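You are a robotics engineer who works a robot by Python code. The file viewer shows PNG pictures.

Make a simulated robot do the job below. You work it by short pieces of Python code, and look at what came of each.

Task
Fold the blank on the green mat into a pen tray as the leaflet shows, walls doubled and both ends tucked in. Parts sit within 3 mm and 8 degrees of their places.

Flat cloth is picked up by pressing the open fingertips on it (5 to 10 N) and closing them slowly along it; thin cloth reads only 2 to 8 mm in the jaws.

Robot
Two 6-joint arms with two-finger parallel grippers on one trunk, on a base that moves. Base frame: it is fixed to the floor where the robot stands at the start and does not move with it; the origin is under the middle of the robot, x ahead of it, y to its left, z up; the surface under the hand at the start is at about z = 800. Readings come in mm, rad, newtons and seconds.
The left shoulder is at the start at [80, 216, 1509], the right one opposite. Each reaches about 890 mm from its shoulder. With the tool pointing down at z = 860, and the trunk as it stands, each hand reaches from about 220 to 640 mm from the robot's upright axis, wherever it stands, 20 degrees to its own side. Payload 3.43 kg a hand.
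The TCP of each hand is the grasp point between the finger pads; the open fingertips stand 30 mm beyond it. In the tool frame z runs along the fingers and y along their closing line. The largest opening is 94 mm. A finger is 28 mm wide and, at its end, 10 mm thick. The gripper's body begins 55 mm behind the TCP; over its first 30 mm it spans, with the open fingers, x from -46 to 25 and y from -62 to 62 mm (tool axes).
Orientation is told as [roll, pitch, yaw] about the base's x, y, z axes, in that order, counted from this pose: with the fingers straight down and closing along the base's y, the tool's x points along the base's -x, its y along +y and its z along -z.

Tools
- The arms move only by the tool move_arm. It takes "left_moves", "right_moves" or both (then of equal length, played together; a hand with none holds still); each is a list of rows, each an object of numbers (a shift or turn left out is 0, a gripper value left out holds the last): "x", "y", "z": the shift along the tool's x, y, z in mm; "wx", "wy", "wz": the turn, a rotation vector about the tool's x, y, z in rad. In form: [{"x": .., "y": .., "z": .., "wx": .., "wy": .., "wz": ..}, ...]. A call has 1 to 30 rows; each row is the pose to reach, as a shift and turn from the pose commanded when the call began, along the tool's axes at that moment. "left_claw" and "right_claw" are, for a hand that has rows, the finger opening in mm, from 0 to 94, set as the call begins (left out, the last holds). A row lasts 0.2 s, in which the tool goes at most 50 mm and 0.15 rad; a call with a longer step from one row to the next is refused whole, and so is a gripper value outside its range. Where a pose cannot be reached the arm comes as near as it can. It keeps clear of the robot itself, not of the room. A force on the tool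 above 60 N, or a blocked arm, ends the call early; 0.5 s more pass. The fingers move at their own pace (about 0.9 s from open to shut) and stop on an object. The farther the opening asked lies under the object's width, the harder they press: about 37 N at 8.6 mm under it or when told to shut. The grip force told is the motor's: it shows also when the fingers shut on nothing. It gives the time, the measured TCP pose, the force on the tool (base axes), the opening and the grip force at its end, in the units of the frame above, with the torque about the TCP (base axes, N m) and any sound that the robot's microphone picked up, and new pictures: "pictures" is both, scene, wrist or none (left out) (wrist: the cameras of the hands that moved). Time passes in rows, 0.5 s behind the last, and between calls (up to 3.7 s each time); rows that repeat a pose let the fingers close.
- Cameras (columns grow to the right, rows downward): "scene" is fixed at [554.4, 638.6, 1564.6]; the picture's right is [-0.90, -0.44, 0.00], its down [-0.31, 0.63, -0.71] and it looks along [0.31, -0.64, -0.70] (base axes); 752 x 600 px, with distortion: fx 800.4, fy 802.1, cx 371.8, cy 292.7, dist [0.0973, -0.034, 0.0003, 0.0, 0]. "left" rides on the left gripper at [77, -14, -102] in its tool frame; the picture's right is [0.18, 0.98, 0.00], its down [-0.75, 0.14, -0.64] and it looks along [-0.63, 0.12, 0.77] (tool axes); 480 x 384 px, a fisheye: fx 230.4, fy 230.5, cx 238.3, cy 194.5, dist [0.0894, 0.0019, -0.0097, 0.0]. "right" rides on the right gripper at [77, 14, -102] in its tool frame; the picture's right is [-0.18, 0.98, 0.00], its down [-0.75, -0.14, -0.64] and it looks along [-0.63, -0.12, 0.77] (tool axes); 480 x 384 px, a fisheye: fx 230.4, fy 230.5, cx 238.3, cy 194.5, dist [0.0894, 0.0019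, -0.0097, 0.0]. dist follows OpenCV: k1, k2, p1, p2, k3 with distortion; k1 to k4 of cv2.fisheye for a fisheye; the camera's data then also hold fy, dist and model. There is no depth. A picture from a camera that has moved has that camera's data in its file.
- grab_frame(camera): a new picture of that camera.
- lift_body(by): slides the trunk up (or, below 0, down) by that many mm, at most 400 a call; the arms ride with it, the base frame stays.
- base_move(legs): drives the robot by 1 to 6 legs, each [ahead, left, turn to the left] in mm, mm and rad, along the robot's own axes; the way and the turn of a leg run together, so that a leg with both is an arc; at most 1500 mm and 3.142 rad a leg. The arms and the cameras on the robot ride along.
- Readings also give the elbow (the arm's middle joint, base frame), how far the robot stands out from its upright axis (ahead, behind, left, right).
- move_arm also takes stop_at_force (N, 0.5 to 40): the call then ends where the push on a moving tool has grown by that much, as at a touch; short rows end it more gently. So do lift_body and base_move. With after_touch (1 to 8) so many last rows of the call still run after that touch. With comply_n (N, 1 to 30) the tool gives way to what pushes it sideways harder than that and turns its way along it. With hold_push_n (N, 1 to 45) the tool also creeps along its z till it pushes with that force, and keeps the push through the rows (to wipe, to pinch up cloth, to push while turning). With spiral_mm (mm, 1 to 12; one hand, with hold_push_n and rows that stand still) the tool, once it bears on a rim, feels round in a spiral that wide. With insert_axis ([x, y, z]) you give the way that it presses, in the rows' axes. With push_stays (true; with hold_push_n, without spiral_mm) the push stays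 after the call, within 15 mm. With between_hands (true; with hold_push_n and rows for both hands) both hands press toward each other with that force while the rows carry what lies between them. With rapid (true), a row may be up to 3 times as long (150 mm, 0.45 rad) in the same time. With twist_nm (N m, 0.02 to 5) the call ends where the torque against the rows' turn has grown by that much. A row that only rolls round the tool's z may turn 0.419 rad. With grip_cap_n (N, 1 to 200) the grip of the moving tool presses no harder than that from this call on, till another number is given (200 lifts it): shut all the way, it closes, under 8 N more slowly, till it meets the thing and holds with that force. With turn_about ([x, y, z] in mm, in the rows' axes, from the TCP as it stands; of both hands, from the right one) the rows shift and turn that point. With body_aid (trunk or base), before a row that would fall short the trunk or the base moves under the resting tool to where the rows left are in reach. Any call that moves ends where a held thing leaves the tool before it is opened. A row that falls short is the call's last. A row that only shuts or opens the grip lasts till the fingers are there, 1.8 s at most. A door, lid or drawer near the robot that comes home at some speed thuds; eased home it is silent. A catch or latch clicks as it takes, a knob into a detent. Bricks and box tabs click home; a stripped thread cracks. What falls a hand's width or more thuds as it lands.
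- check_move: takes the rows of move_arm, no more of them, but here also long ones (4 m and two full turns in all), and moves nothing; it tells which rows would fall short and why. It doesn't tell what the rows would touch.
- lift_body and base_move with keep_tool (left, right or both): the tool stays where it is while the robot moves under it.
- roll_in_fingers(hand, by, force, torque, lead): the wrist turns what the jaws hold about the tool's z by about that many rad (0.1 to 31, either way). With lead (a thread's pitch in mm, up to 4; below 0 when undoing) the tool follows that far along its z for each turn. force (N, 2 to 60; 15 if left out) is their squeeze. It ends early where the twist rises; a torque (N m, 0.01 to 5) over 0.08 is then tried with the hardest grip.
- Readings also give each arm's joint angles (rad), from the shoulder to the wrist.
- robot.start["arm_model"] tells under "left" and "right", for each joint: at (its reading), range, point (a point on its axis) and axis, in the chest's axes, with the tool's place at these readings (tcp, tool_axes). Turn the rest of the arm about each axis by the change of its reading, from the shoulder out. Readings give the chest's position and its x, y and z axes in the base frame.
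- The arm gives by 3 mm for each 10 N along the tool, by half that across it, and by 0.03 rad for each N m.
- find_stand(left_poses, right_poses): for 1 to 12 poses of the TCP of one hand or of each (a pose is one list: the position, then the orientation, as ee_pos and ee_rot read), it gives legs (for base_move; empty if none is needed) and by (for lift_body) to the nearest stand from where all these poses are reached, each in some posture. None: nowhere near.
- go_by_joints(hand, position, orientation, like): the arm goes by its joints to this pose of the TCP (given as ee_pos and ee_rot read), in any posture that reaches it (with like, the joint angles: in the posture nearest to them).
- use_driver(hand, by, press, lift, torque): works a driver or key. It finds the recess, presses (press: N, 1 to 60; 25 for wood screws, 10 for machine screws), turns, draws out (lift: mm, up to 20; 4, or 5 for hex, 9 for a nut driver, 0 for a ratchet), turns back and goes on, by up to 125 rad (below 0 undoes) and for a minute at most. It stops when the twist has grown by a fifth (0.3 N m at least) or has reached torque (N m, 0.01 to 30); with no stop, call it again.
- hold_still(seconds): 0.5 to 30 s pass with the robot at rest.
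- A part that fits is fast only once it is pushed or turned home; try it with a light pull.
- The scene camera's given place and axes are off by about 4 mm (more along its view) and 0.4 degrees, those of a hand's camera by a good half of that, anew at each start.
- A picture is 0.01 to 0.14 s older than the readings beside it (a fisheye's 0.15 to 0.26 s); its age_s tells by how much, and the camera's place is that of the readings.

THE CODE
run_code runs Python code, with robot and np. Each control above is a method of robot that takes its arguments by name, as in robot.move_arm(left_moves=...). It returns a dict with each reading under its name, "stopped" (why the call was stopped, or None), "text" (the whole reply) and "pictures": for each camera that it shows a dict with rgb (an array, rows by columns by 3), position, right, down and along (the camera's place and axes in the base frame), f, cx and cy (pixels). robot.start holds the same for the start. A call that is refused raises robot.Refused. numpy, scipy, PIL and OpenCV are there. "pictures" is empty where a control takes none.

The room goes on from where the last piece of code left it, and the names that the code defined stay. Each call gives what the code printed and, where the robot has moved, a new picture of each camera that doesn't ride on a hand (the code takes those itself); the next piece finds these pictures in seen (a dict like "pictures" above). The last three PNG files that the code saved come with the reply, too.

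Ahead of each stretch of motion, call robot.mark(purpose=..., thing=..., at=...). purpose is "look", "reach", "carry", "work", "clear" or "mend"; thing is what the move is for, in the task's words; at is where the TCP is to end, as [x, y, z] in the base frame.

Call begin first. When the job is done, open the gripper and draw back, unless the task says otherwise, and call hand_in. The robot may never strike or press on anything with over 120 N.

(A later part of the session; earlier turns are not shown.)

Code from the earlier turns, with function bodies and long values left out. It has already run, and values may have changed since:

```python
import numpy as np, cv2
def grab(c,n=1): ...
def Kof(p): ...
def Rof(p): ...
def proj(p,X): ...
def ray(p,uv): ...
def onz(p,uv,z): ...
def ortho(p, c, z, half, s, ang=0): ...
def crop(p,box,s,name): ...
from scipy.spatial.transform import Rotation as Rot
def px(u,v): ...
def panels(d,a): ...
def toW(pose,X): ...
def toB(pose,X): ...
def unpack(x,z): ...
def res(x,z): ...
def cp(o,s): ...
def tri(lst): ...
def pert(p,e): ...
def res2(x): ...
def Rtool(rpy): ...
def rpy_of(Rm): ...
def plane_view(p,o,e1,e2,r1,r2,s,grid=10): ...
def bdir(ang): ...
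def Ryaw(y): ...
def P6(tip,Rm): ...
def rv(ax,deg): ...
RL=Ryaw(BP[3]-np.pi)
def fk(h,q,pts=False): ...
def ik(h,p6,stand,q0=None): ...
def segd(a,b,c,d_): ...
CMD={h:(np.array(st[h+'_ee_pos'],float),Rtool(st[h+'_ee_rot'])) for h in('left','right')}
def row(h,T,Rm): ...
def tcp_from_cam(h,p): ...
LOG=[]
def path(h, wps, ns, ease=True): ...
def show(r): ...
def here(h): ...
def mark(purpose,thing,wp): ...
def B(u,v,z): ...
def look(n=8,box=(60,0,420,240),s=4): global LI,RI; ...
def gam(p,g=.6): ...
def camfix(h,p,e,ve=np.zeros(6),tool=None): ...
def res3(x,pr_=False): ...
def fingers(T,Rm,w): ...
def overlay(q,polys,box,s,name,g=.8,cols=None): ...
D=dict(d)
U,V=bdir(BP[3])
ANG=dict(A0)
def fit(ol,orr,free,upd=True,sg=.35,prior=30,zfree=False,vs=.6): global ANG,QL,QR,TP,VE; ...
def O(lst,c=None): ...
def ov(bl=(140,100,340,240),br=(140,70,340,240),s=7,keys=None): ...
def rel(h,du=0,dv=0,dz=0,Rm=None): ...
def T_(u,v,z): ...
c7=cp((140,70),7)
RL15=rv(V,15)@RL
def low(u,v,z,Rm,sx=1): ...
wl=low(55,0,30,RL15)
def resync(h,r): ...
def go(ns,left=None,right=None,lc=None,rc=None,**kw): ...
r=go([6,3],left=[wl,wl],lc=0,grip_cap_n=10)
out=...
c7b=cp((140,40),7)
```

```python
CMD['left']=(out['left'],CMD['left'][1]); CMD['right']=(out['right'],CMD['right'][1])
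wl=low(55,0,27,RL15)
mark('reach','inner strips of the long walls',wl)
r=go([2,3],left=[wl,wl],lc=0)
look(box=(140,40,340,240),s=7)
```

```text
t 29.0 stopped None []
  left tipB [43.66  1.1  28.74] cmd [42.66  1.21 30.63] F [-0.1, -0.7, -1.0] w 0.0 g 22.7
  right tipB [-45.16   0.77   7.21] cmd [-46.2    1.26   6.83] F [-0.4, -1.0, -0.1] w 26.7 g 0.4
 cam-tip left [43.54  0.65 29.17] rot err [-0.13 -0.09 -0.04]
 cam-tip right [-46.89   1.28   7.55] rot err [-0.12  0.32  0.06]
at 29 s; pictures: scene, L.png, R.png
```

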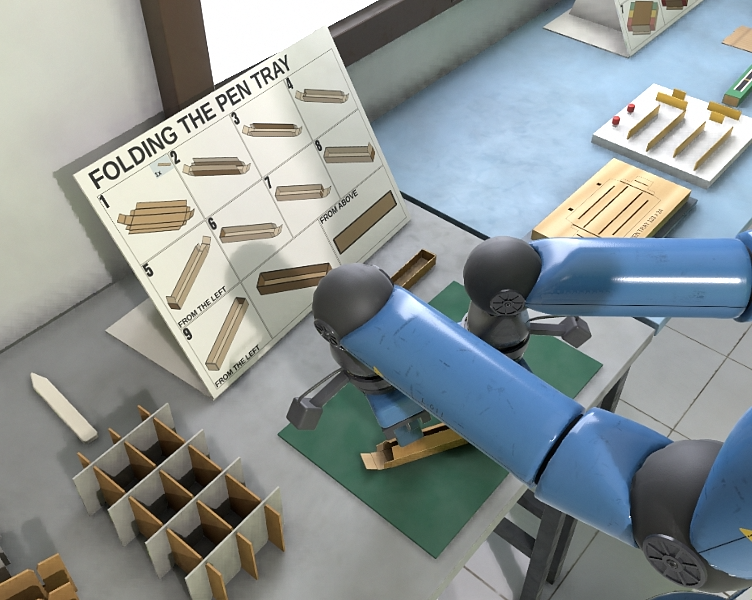

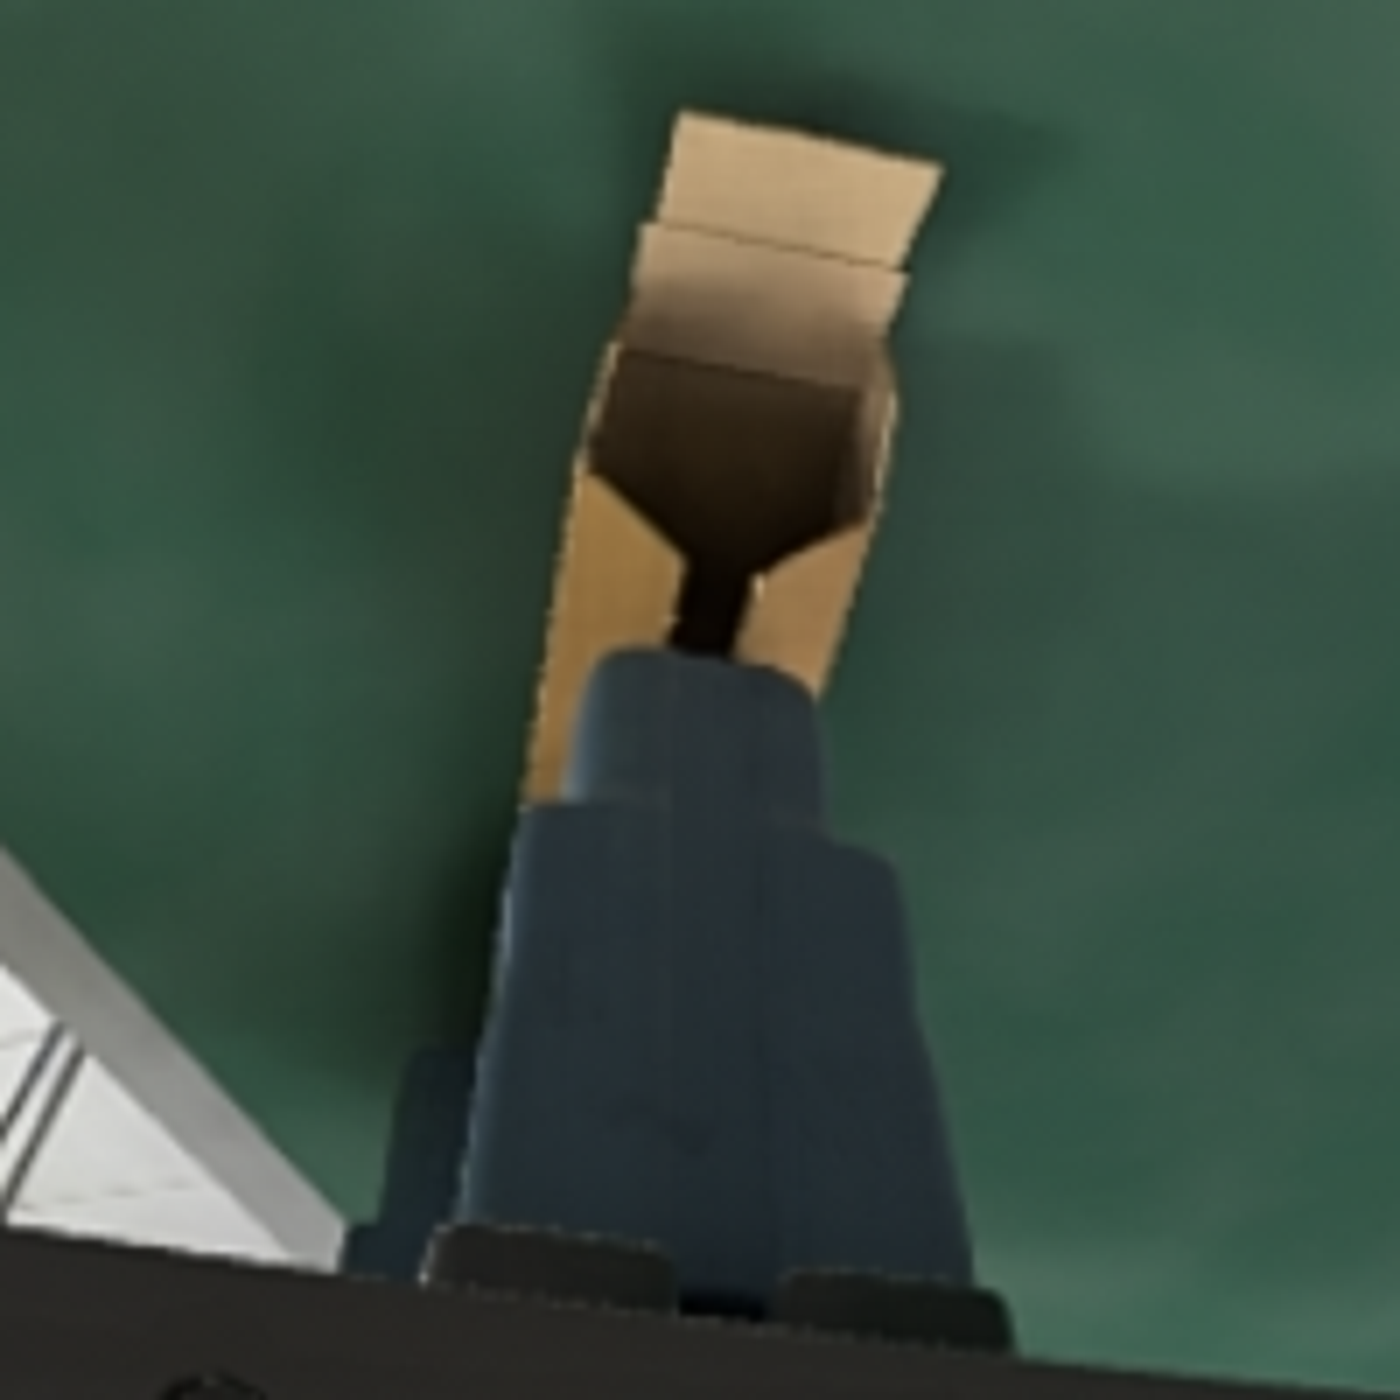

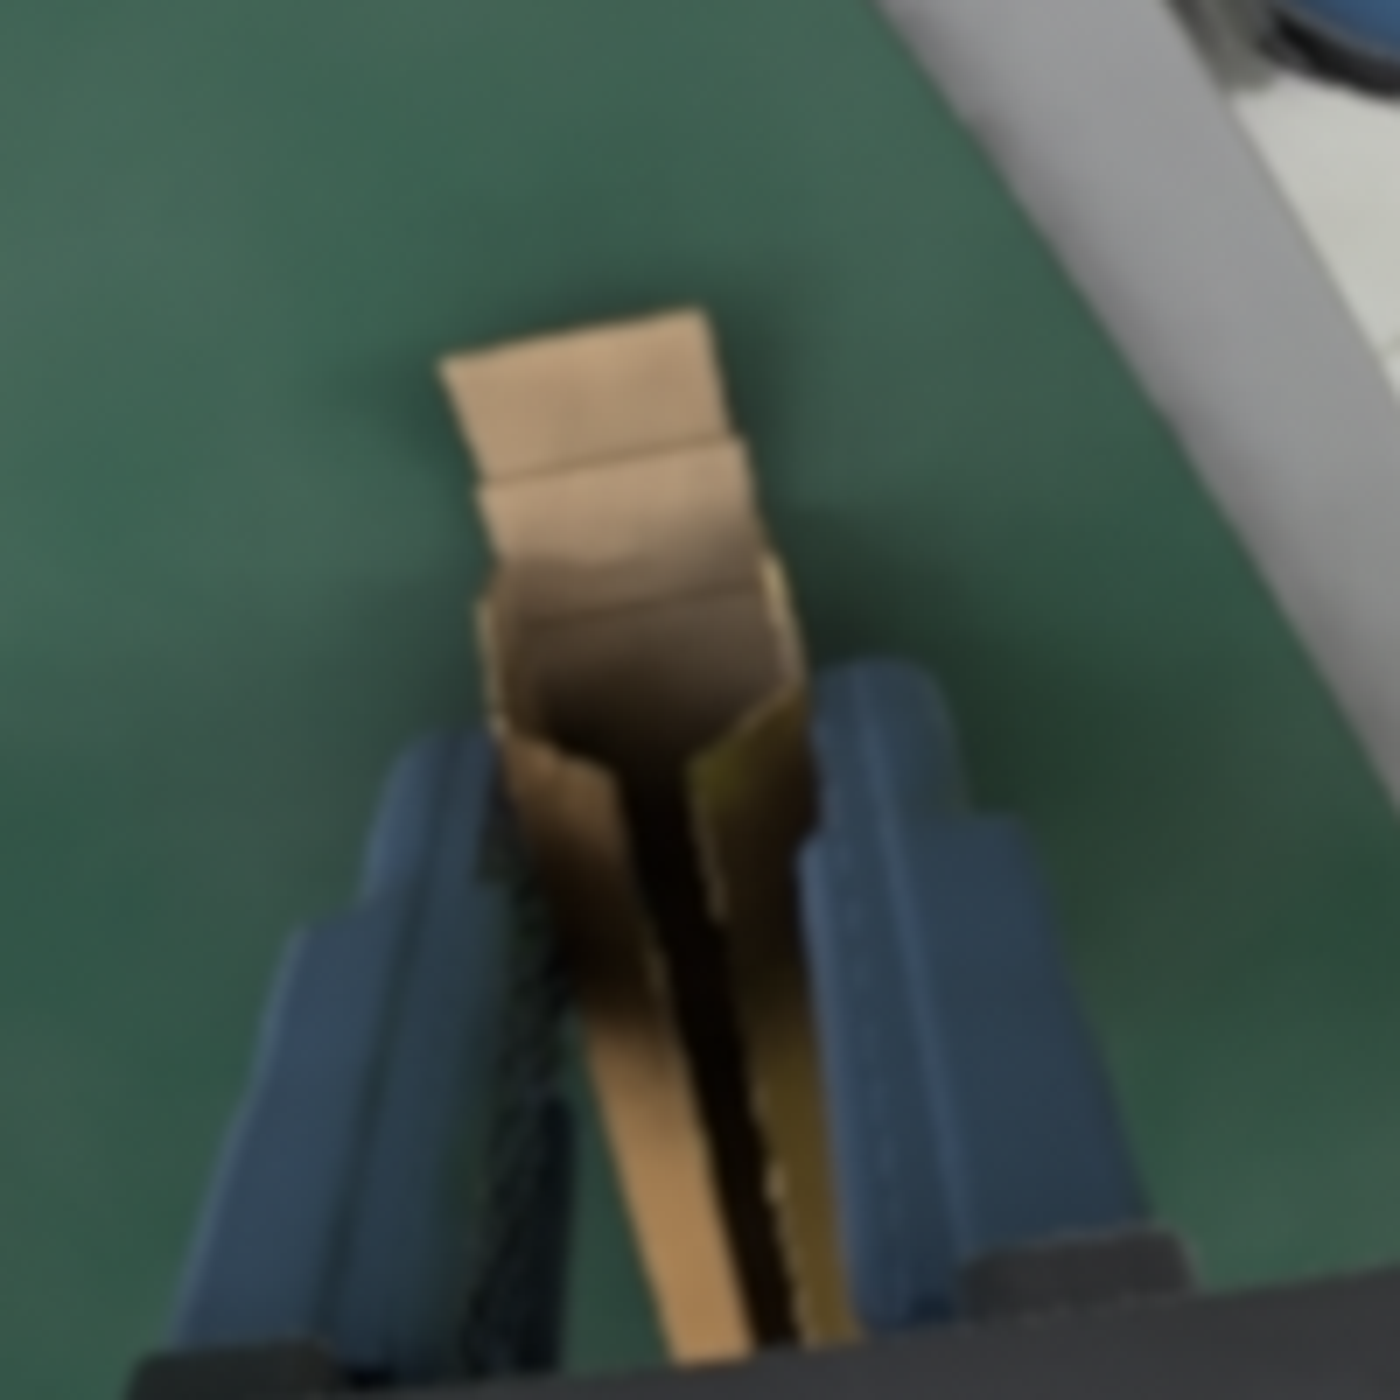

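```python
wl=low(55,0,9,RL15)
mark('work','inner strips of the long walls',wl)
r=go([2],left=[low(55,0,23,RL15)])
if not r['stopped']:
    r=go([2,6,1],left=[low(55,0,22,RL15),wl,wl],right=[here('right')],rc=32)
look(box=(140,40,340,240),s=7)
```

```text
t 29.9 stopped None []
  left tipB [44.15  0.87 25.84] cmd [42.66  1.21 26.63] F [0.7, -1.2, 0.9] w 0.0 g 22.1
  right tipB [-45.16   0.77   7.21] cmd [-46.2    1.26   6.83] F [-0.6, -0.3, 0.5] w 26.7 g 0.3
t 32.1 stopped None []
  left tipB [43.61 -0.6  12.54] cmd [42.66  1.21 12.63] F [0.1, 0.0, 0.4] w 0.0 g 22.5
  right tipB [-46.61   2.02   5.71] cmd [-46.2    1.26   6.83] F [-0.8, -0.1, -0.7] w 31.9 g 0.1
 cam-tip left [42.91 -0.32 13.07] rot err [-0.13 -0.04 -0.05]
 cam-tip right [-46.97   1.34   6.67] rot err [-0.22  0.36 -0.01]
at 32 s; pictures: scene, L.png, R.png
```

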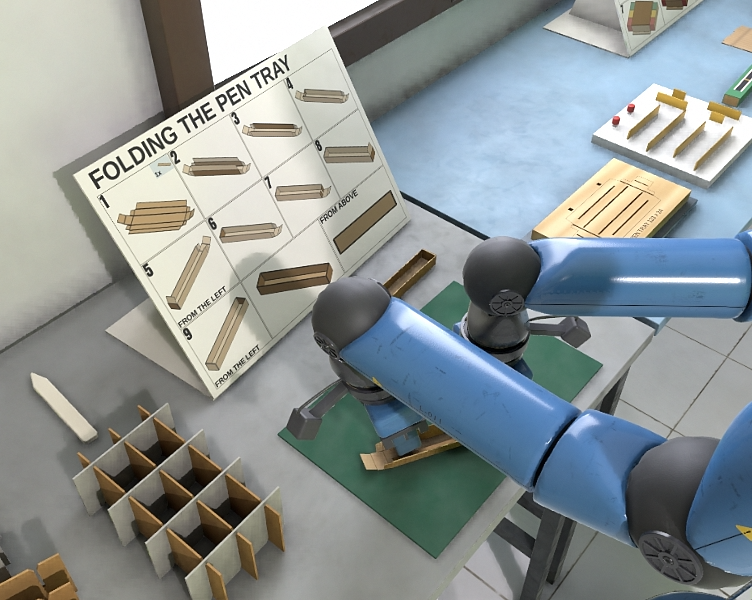

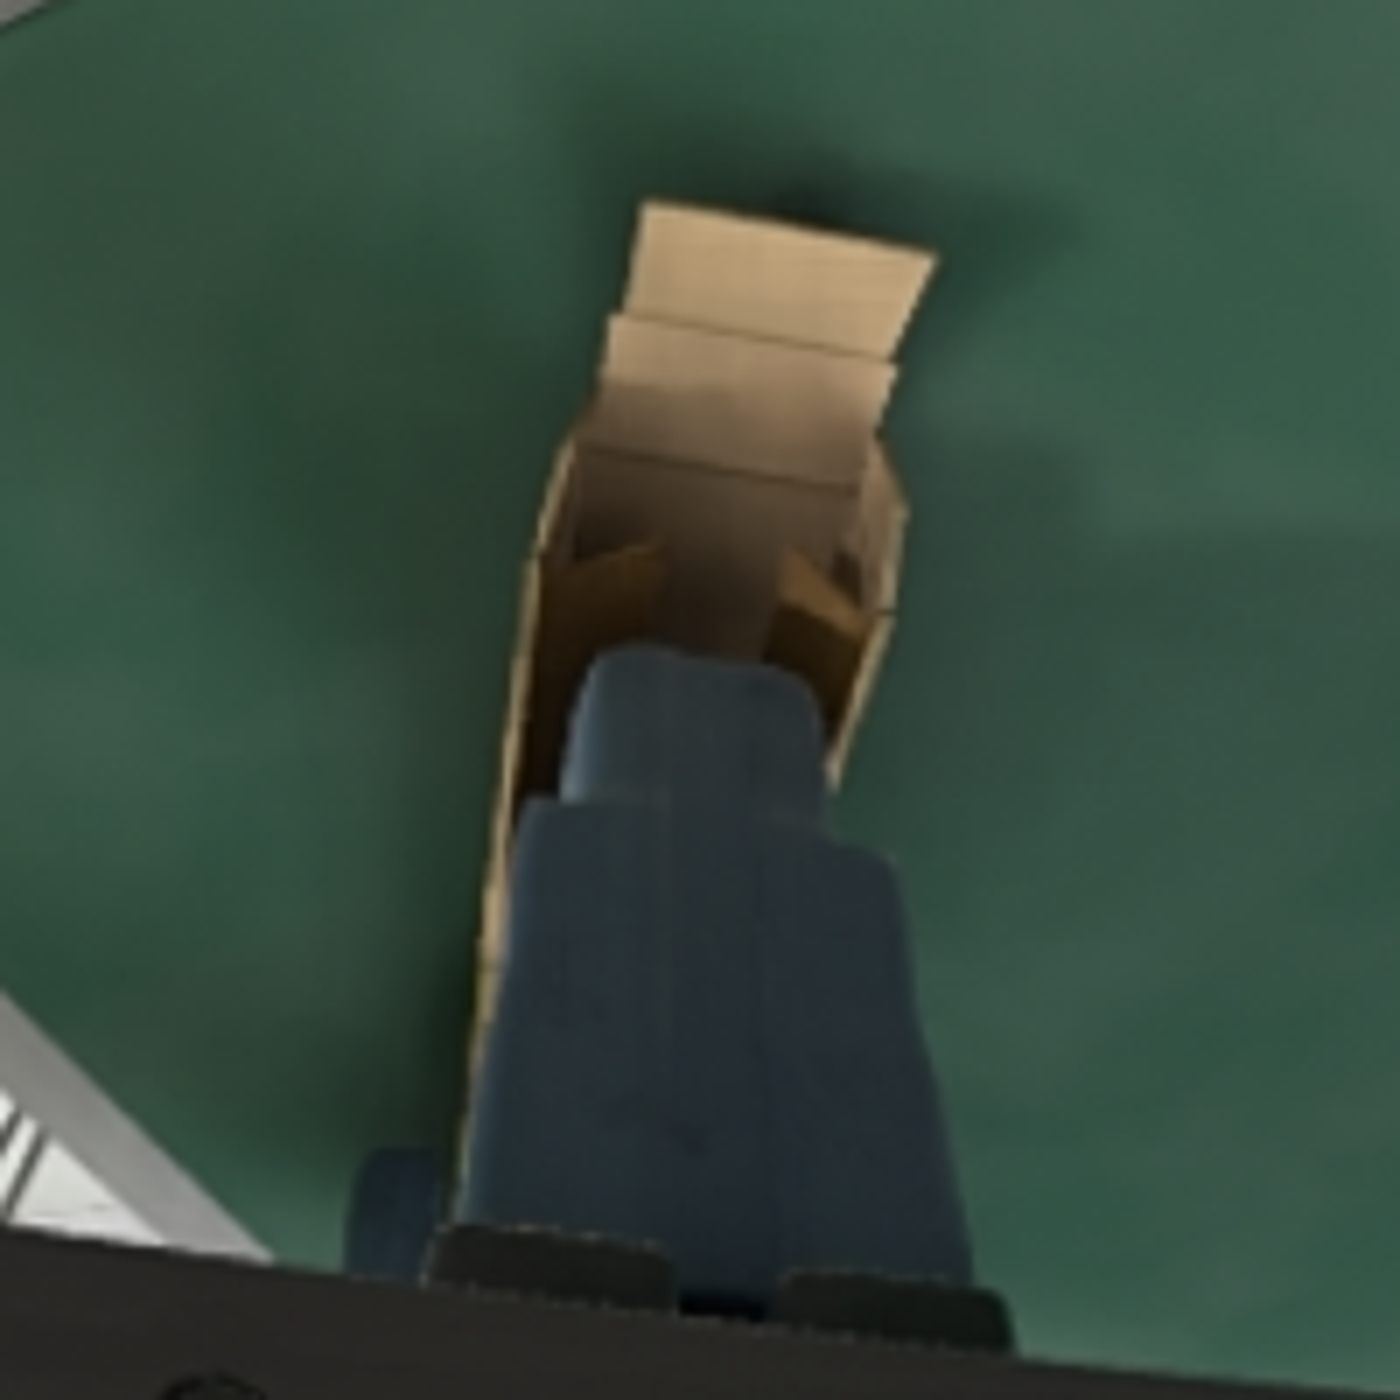

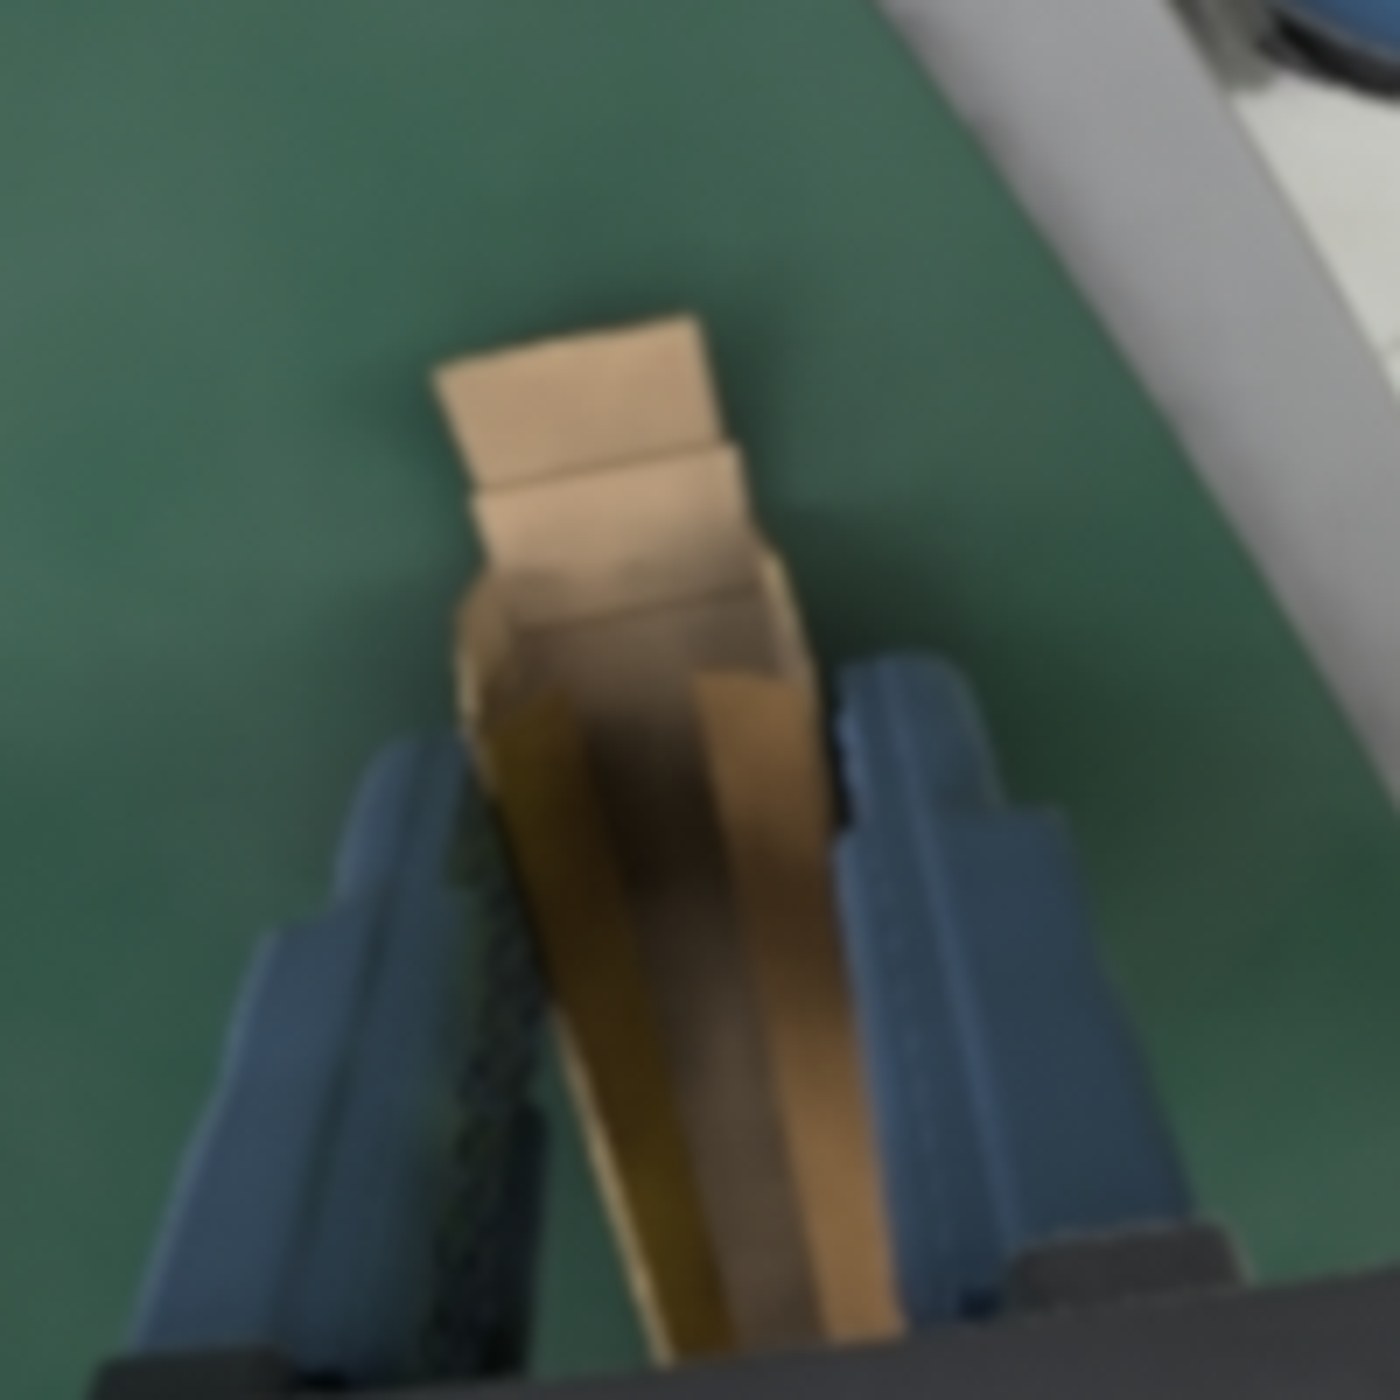

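```python
ANG['iN']=ANG['iF']=2.6
out=fit(O([('iA',2,643,199),('iA',3,940,254),('wA',2,609,314),('wA',3,898,364),('floor',3,582,444),('floor',0,866,490),('wF',3,896,612),('iN',(0,1),521,620),('iN',3,667,543),('iF',3,790,546)],c7b),
O([('iB',3,429,371),('iB',2,696,311),('floor',1,514,632),('floor',2,766,588),('iF',2,566,688),('iN',2,692,672),('iN',(2,3),830,1330),('iF',(2,3),740,1340),('iF',(0,1),660,1355),('iN',(0,1),826,800)],c7b),['wN','wF','iN','iF'])
CMD['left']=(out['left'],CMD['left'][1])
wl=low(55,0,0,RL15)
mark('work','inner strips of the long walls',wl)
r=go([4,3],left=[wl,wl])
look(box=(140,40,340,240),s=7)
```

```text
off left floor 0 [-1.39  0.71]
   off right iF 2 [ 0.56 -1.54]
tray [716.45 124.67 804.3 ] inB [1.48 0.99 0.  ] yaw 47.03 {'wN': (79.6, 0.8), 'wF': (78.8, 0.8), 'iN': (139.1, 1.0), 'iF': (156.3, 1.0)}
  left tip in tray [40.92 -1.38 13.  ] cmd [41.18  0.04 12.63] dv [-0.43 -0.28 -0.07]
  right tip in tray [-47.95   0.44   6.55] cmd [-47.68   0.47   6.83] dv [ 0.43  0.28 -0.12]
t 33.9 stopped None []
  left tipB [43.58  0.89  2.54] cmd [42.96  1.26  3.62] F [-0.4, 0.1, 1.0] w 0.0 g 22.4
  right tipB [-46.6    2.16   5.91] cmd [-46.2    1.26   6.83] F [0.0, -0.3, -0.4] w 31.9 g 0.2
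 cam-tip left [42.6  -1.37  4.4 ] rot err [-0.15 -0.16 -0.12]
 cam-tip right [-47.01   1.39   6.79] rot err [-0.22  0.35 -0.01]
at 34 s; pictures: scene, L.png, R.png
```

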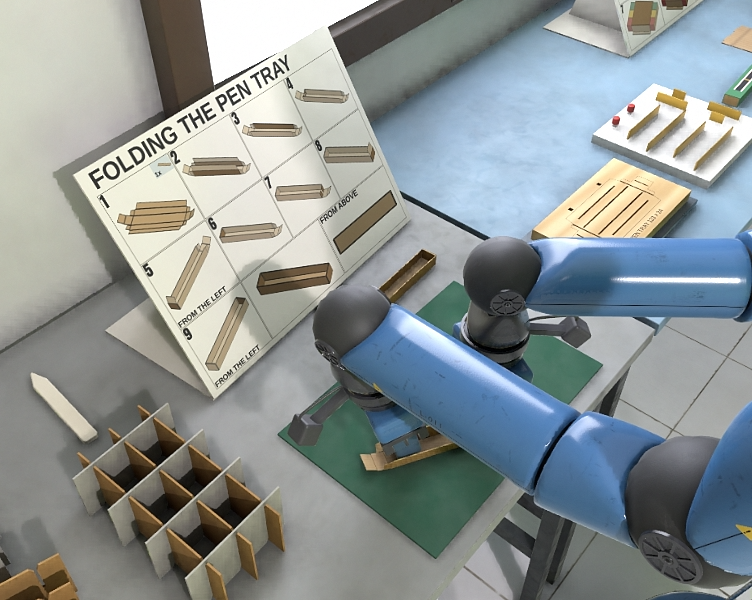

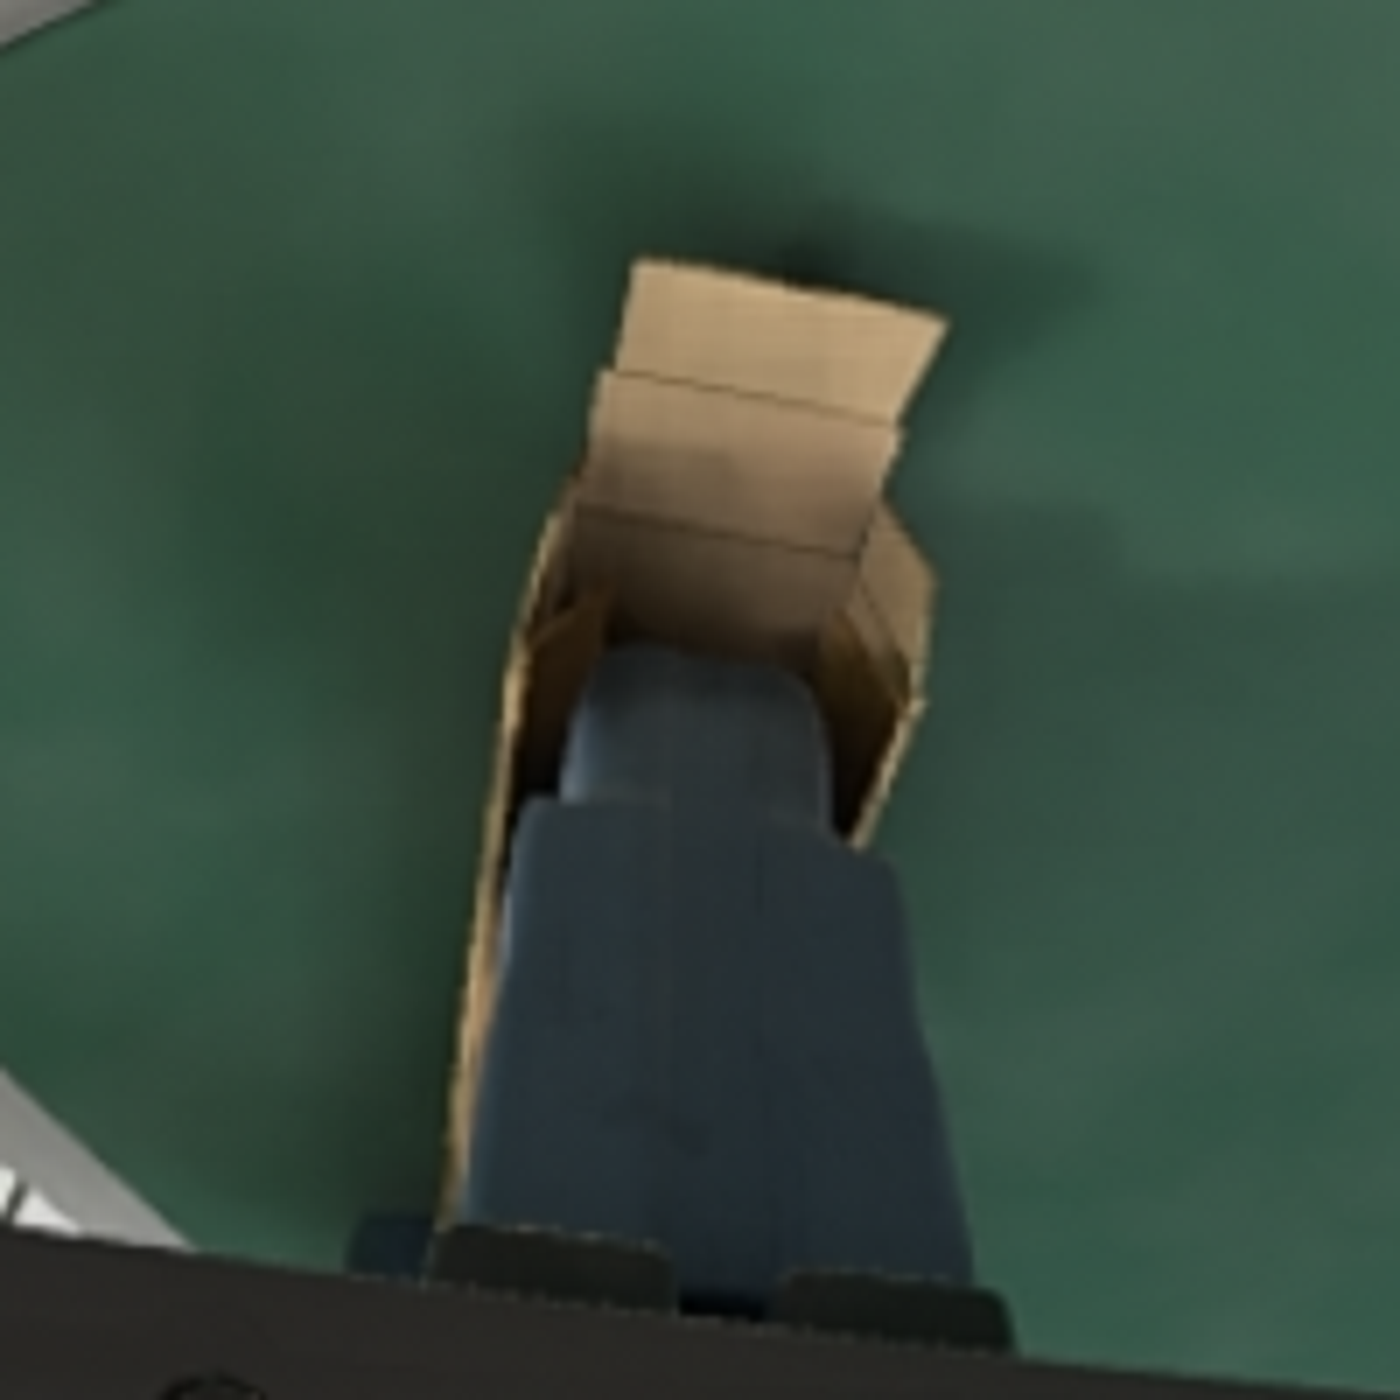

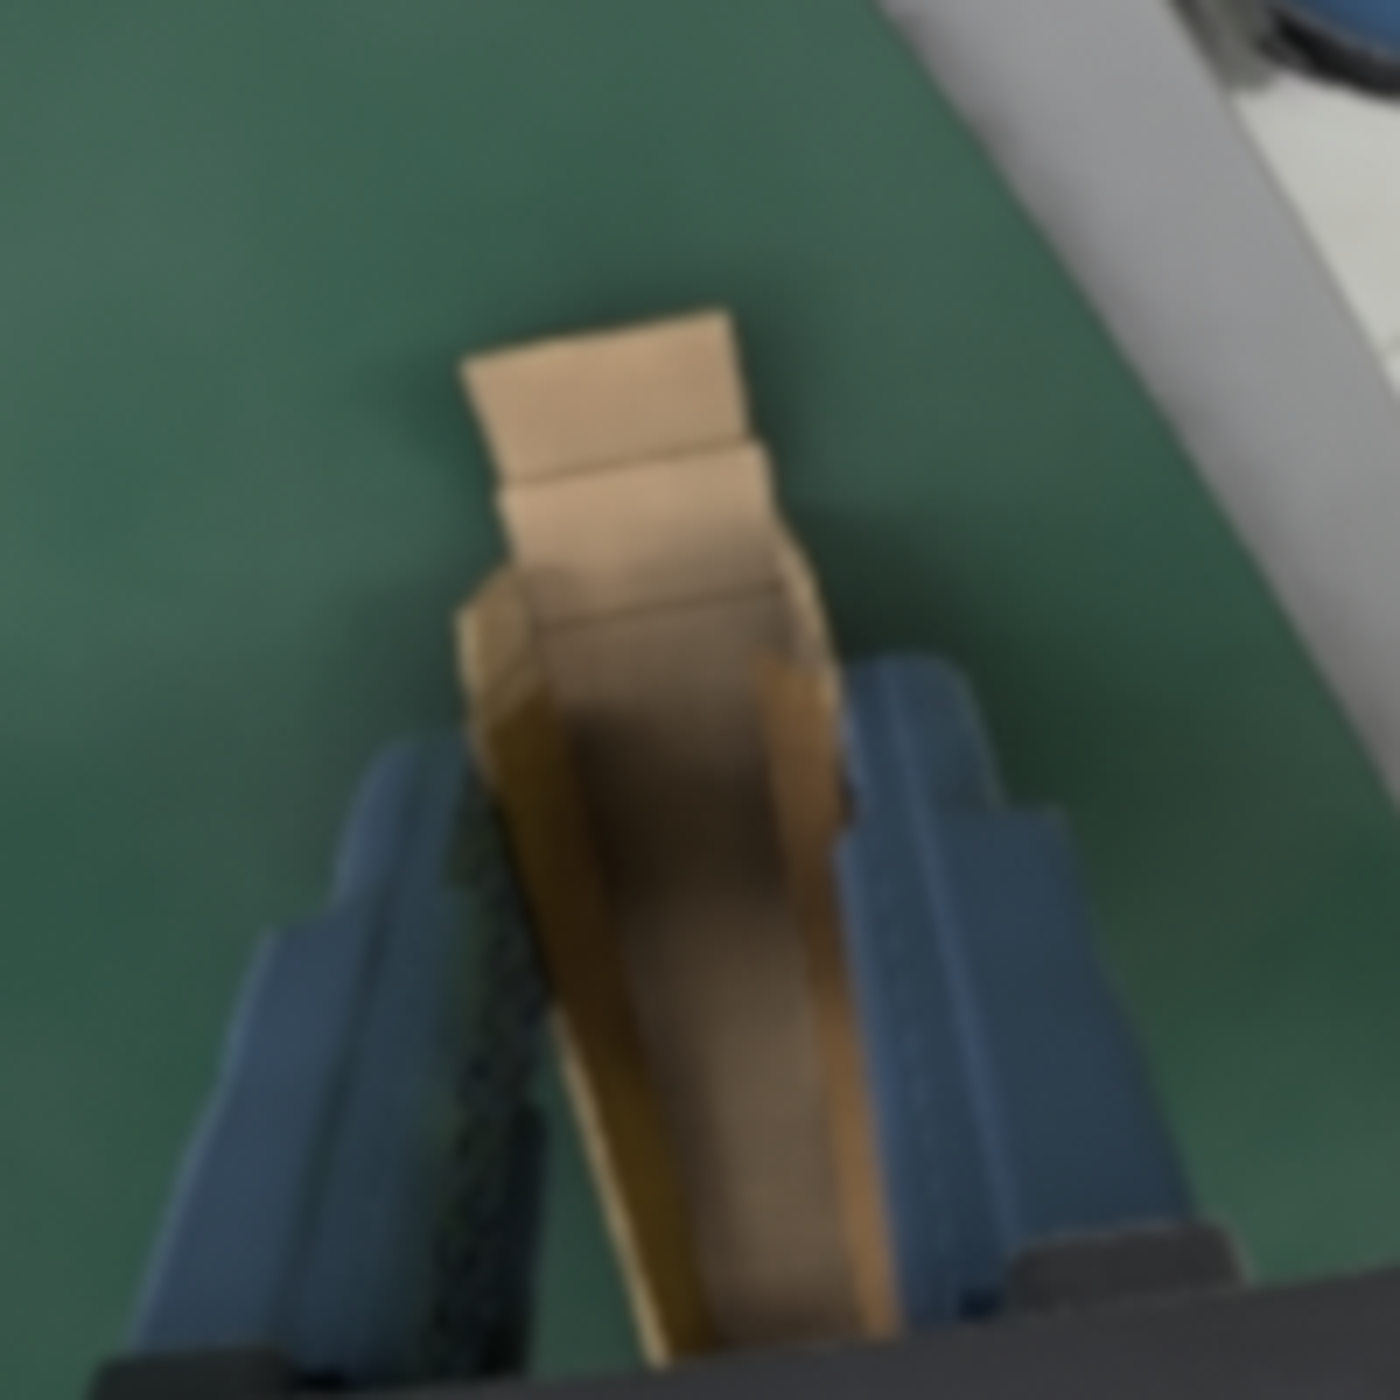

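```python
mark('work','long walls of the blank',here('right'))
r=go([7],right=[here('right')],rc=22,grip_cap_n=5)
print(r['text'])
look(box=(140,40,340,240),s=7)
```

```text
t 36.5 stopped None []
  left tipB [43.65  0.81  2.44] cmd [42.96  1.26  3.62] F [-0.9, 0.9, 0.4] w 0.0 g 21.9
  right tipB [-45.42   1.46   7.81] cmd [-46.2    1.26   6.83] F [0.5, 0.2, 1.5] w 21.6 g 8.8
t: 36.5
left_ee_pos: [750.8, 161.0, 835.7]
left_ee_rot: [0.001, -0.264, -2.326]
left_wrist_force: [-0.9, 0.9, 0.4]
left_mean force: [-0.27, 0.09, 0.75]
left_wrist_torque: [0.01, 0.02, -0.03]
left_grip_width: 0.0
left_grasp_force: 21.9
left_joint angles: [-0.061, 0.251, 0.0, 1.3, 0.234, -1.674, -2.051]
left_elbow: [481.7, 282.5, 1078.0]
right_ee_pos: [684.2, 90.9, 842.1]
right_ee_rot: [0.003, 0.007, 0.813]
right_wrist_force: [0.5, 0.2, 1.5]
right_mean force: [0.04, 0.01, 0.47]
right_wrist_torque: [-0.03, 0.01, 0.03]
right_grip_width: 21.6
right_grasp_force: 8.8
right_joint angles: [-0.649, 0.288, 0.0, 1.29, -0.002, -1.583, -0.367]
right_elbow: [398.9, -44.9, 1079.9]
right joints allow a turn about the tool's z of: [3.316, -2.618]
trunk travel left (down, up): [-750.0, 90.0]
robot x, y, heading: [238.9, 123.7, -0.201]
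stands out: [567.0, 369.0, 377.0, 383.0]
chest position: [237.2, 121.4, 1419.7]
chest axes: [[0.9792, -0.2027, -0.0001], [0.2027, 0.9792, 0.0], [0.0001, 0.0, 1.0]]
 cam-tip left [42.77 -1.4   4.35] rot err [-0.11 -0.14 -0.1 ]
 cam-tip right [-46.99   1.58   7.18] rot err [-0.05  0.31  0.04]
at 37 s; pictures: scene, L.png, R.png
```

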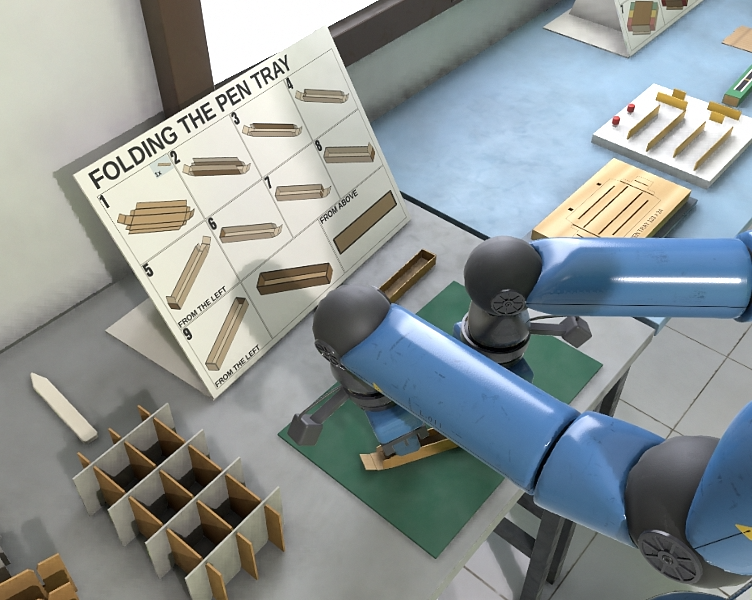

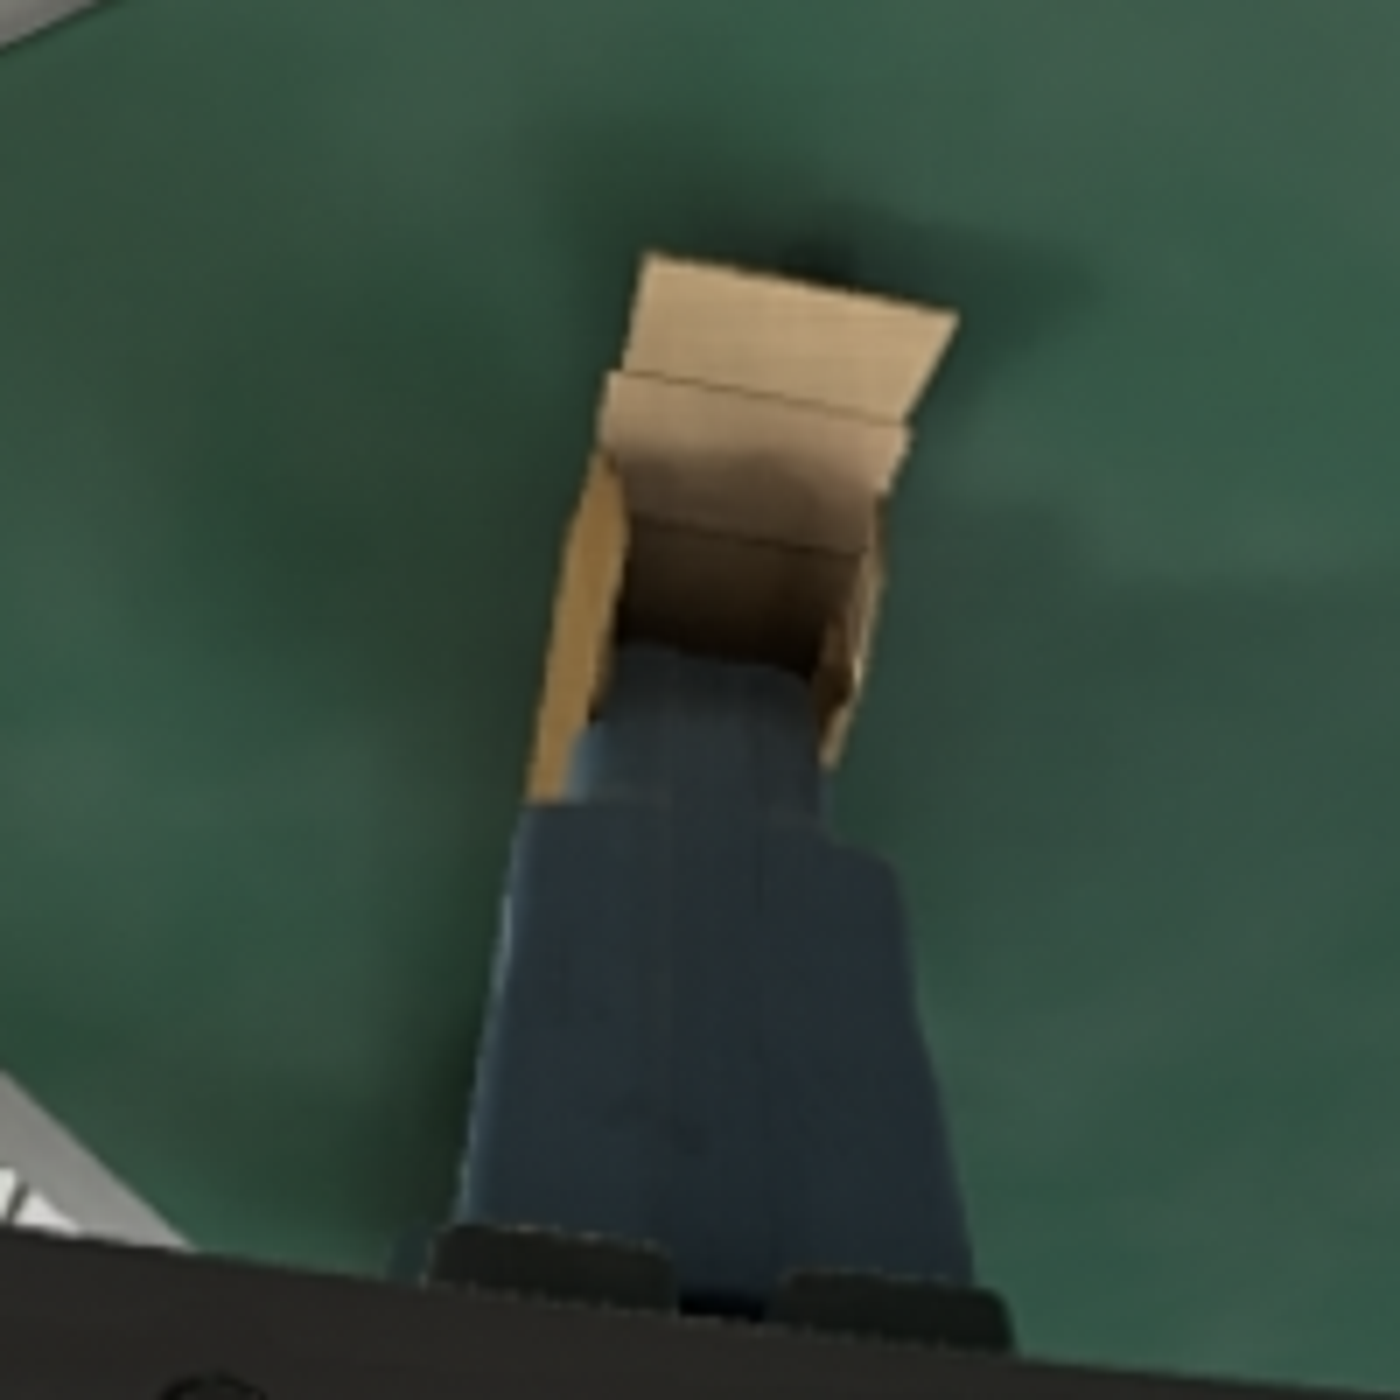

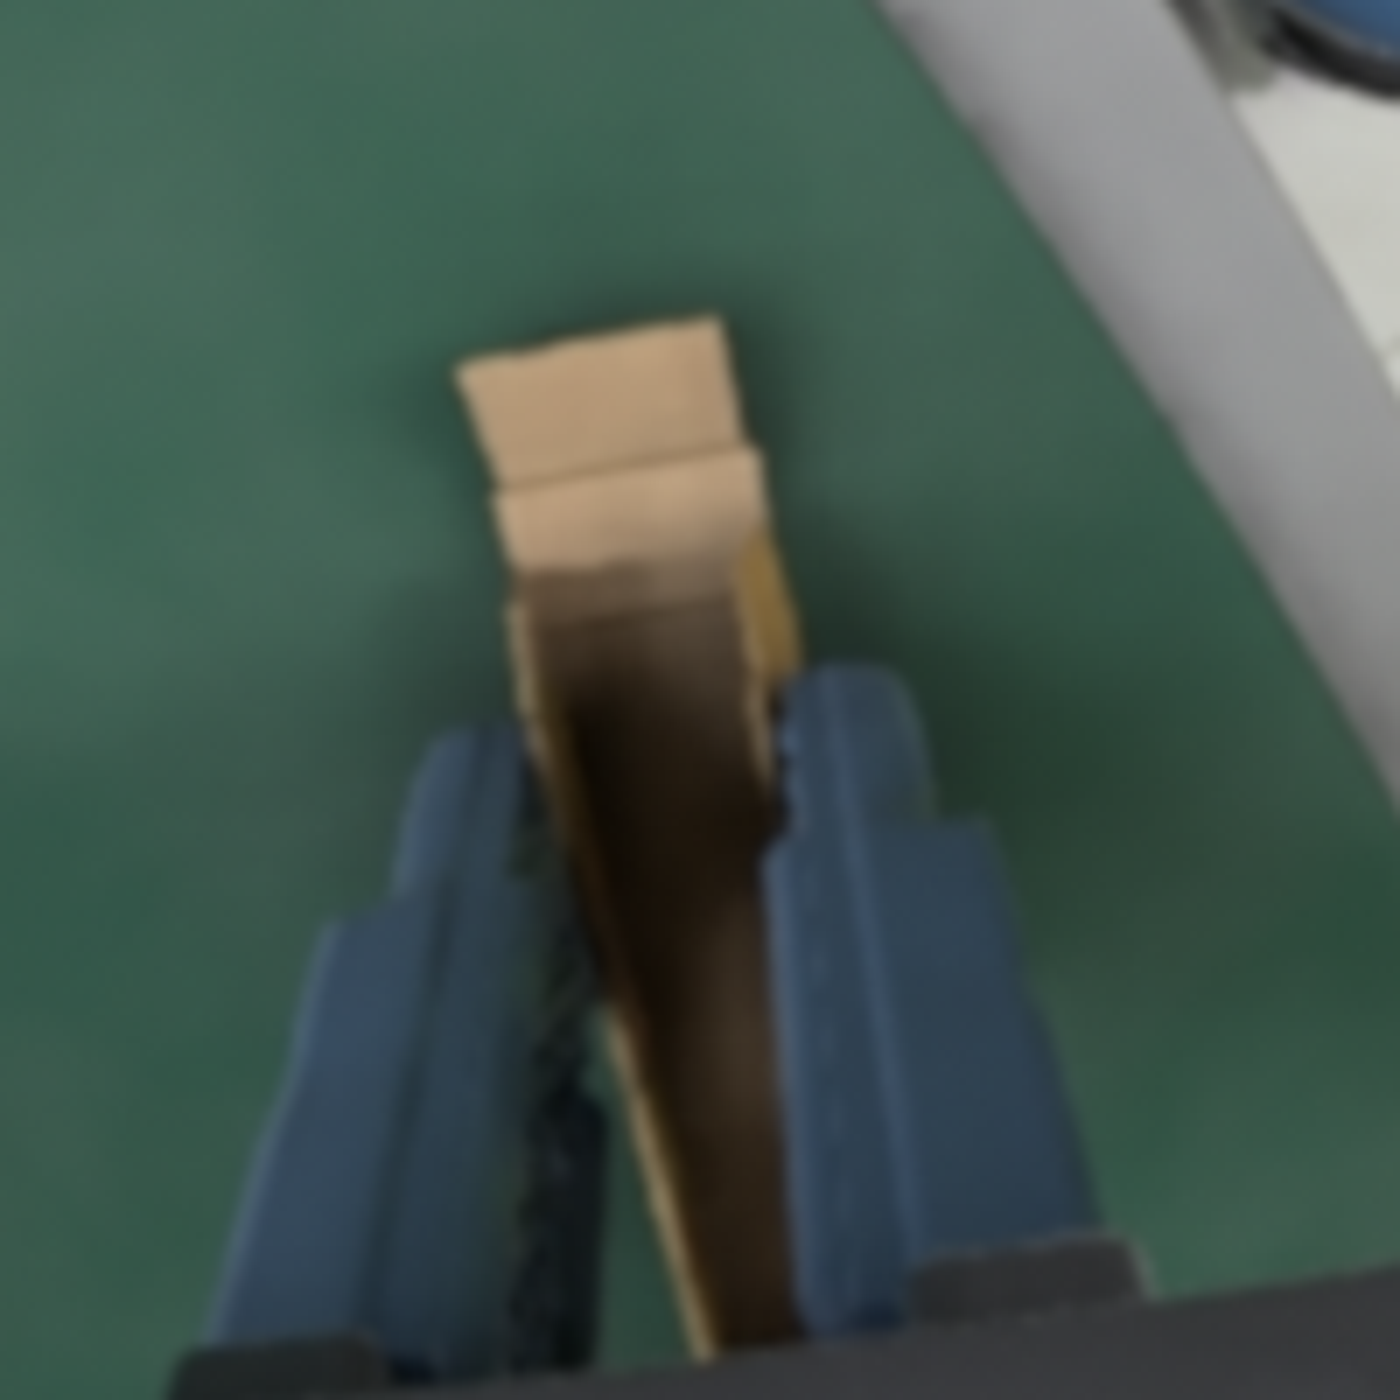

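```python
mark('work','inner strips of the long walls',here('left'))
r=go([5],left=[here('left')],right=[here('right')],lc=3.5,rc=25,grip_cap_n=10)
print([l for l in r['text'].split('\n') if 'force' in l or 'sound' in l]); print(set(r.keys())-set(robot.start.keys()))
look(box=(140,40,340,240),s=7)
```

```text
t 38.5 stopped None []
  left tipB [43.84  0.92  2.65] cmd [42.96  1.26  3.62] F [-0.2, 0.6, 0.2] w 1.7 g 0.0
  right tipB [-45.28   1.33   7.51] cmd [-46.2    1.26   6.83] F [0.1, -0.8, -0.2] w 25.2 g 0.7
['left_wrist_force: [-0.2, 0.6, 0.2]', 'left_mean force: [-0.44, 0.56, 1.22]', 'left_grasp_force: 0.0', 'right_wrist_force: [0.1, -0.8, -0.2]', 'right_mean force: [0.11, -0.69, 0.62]', 'right_grasp_force: 0.7']
{'right_mean force', "right joints allow a turn about the tool's z of", 'left_mean force', "left joints allow a turn about the tool's z of"}
 cam-tip left [43.55  0.15  5.25] rot err [-0.15 -0.18  0.09]
 cam-tip right [-47.18   1.65   7.88] rot err [0.01 0.32 0.21]
at 39 s; pictures: scene, L.png, R.png
```

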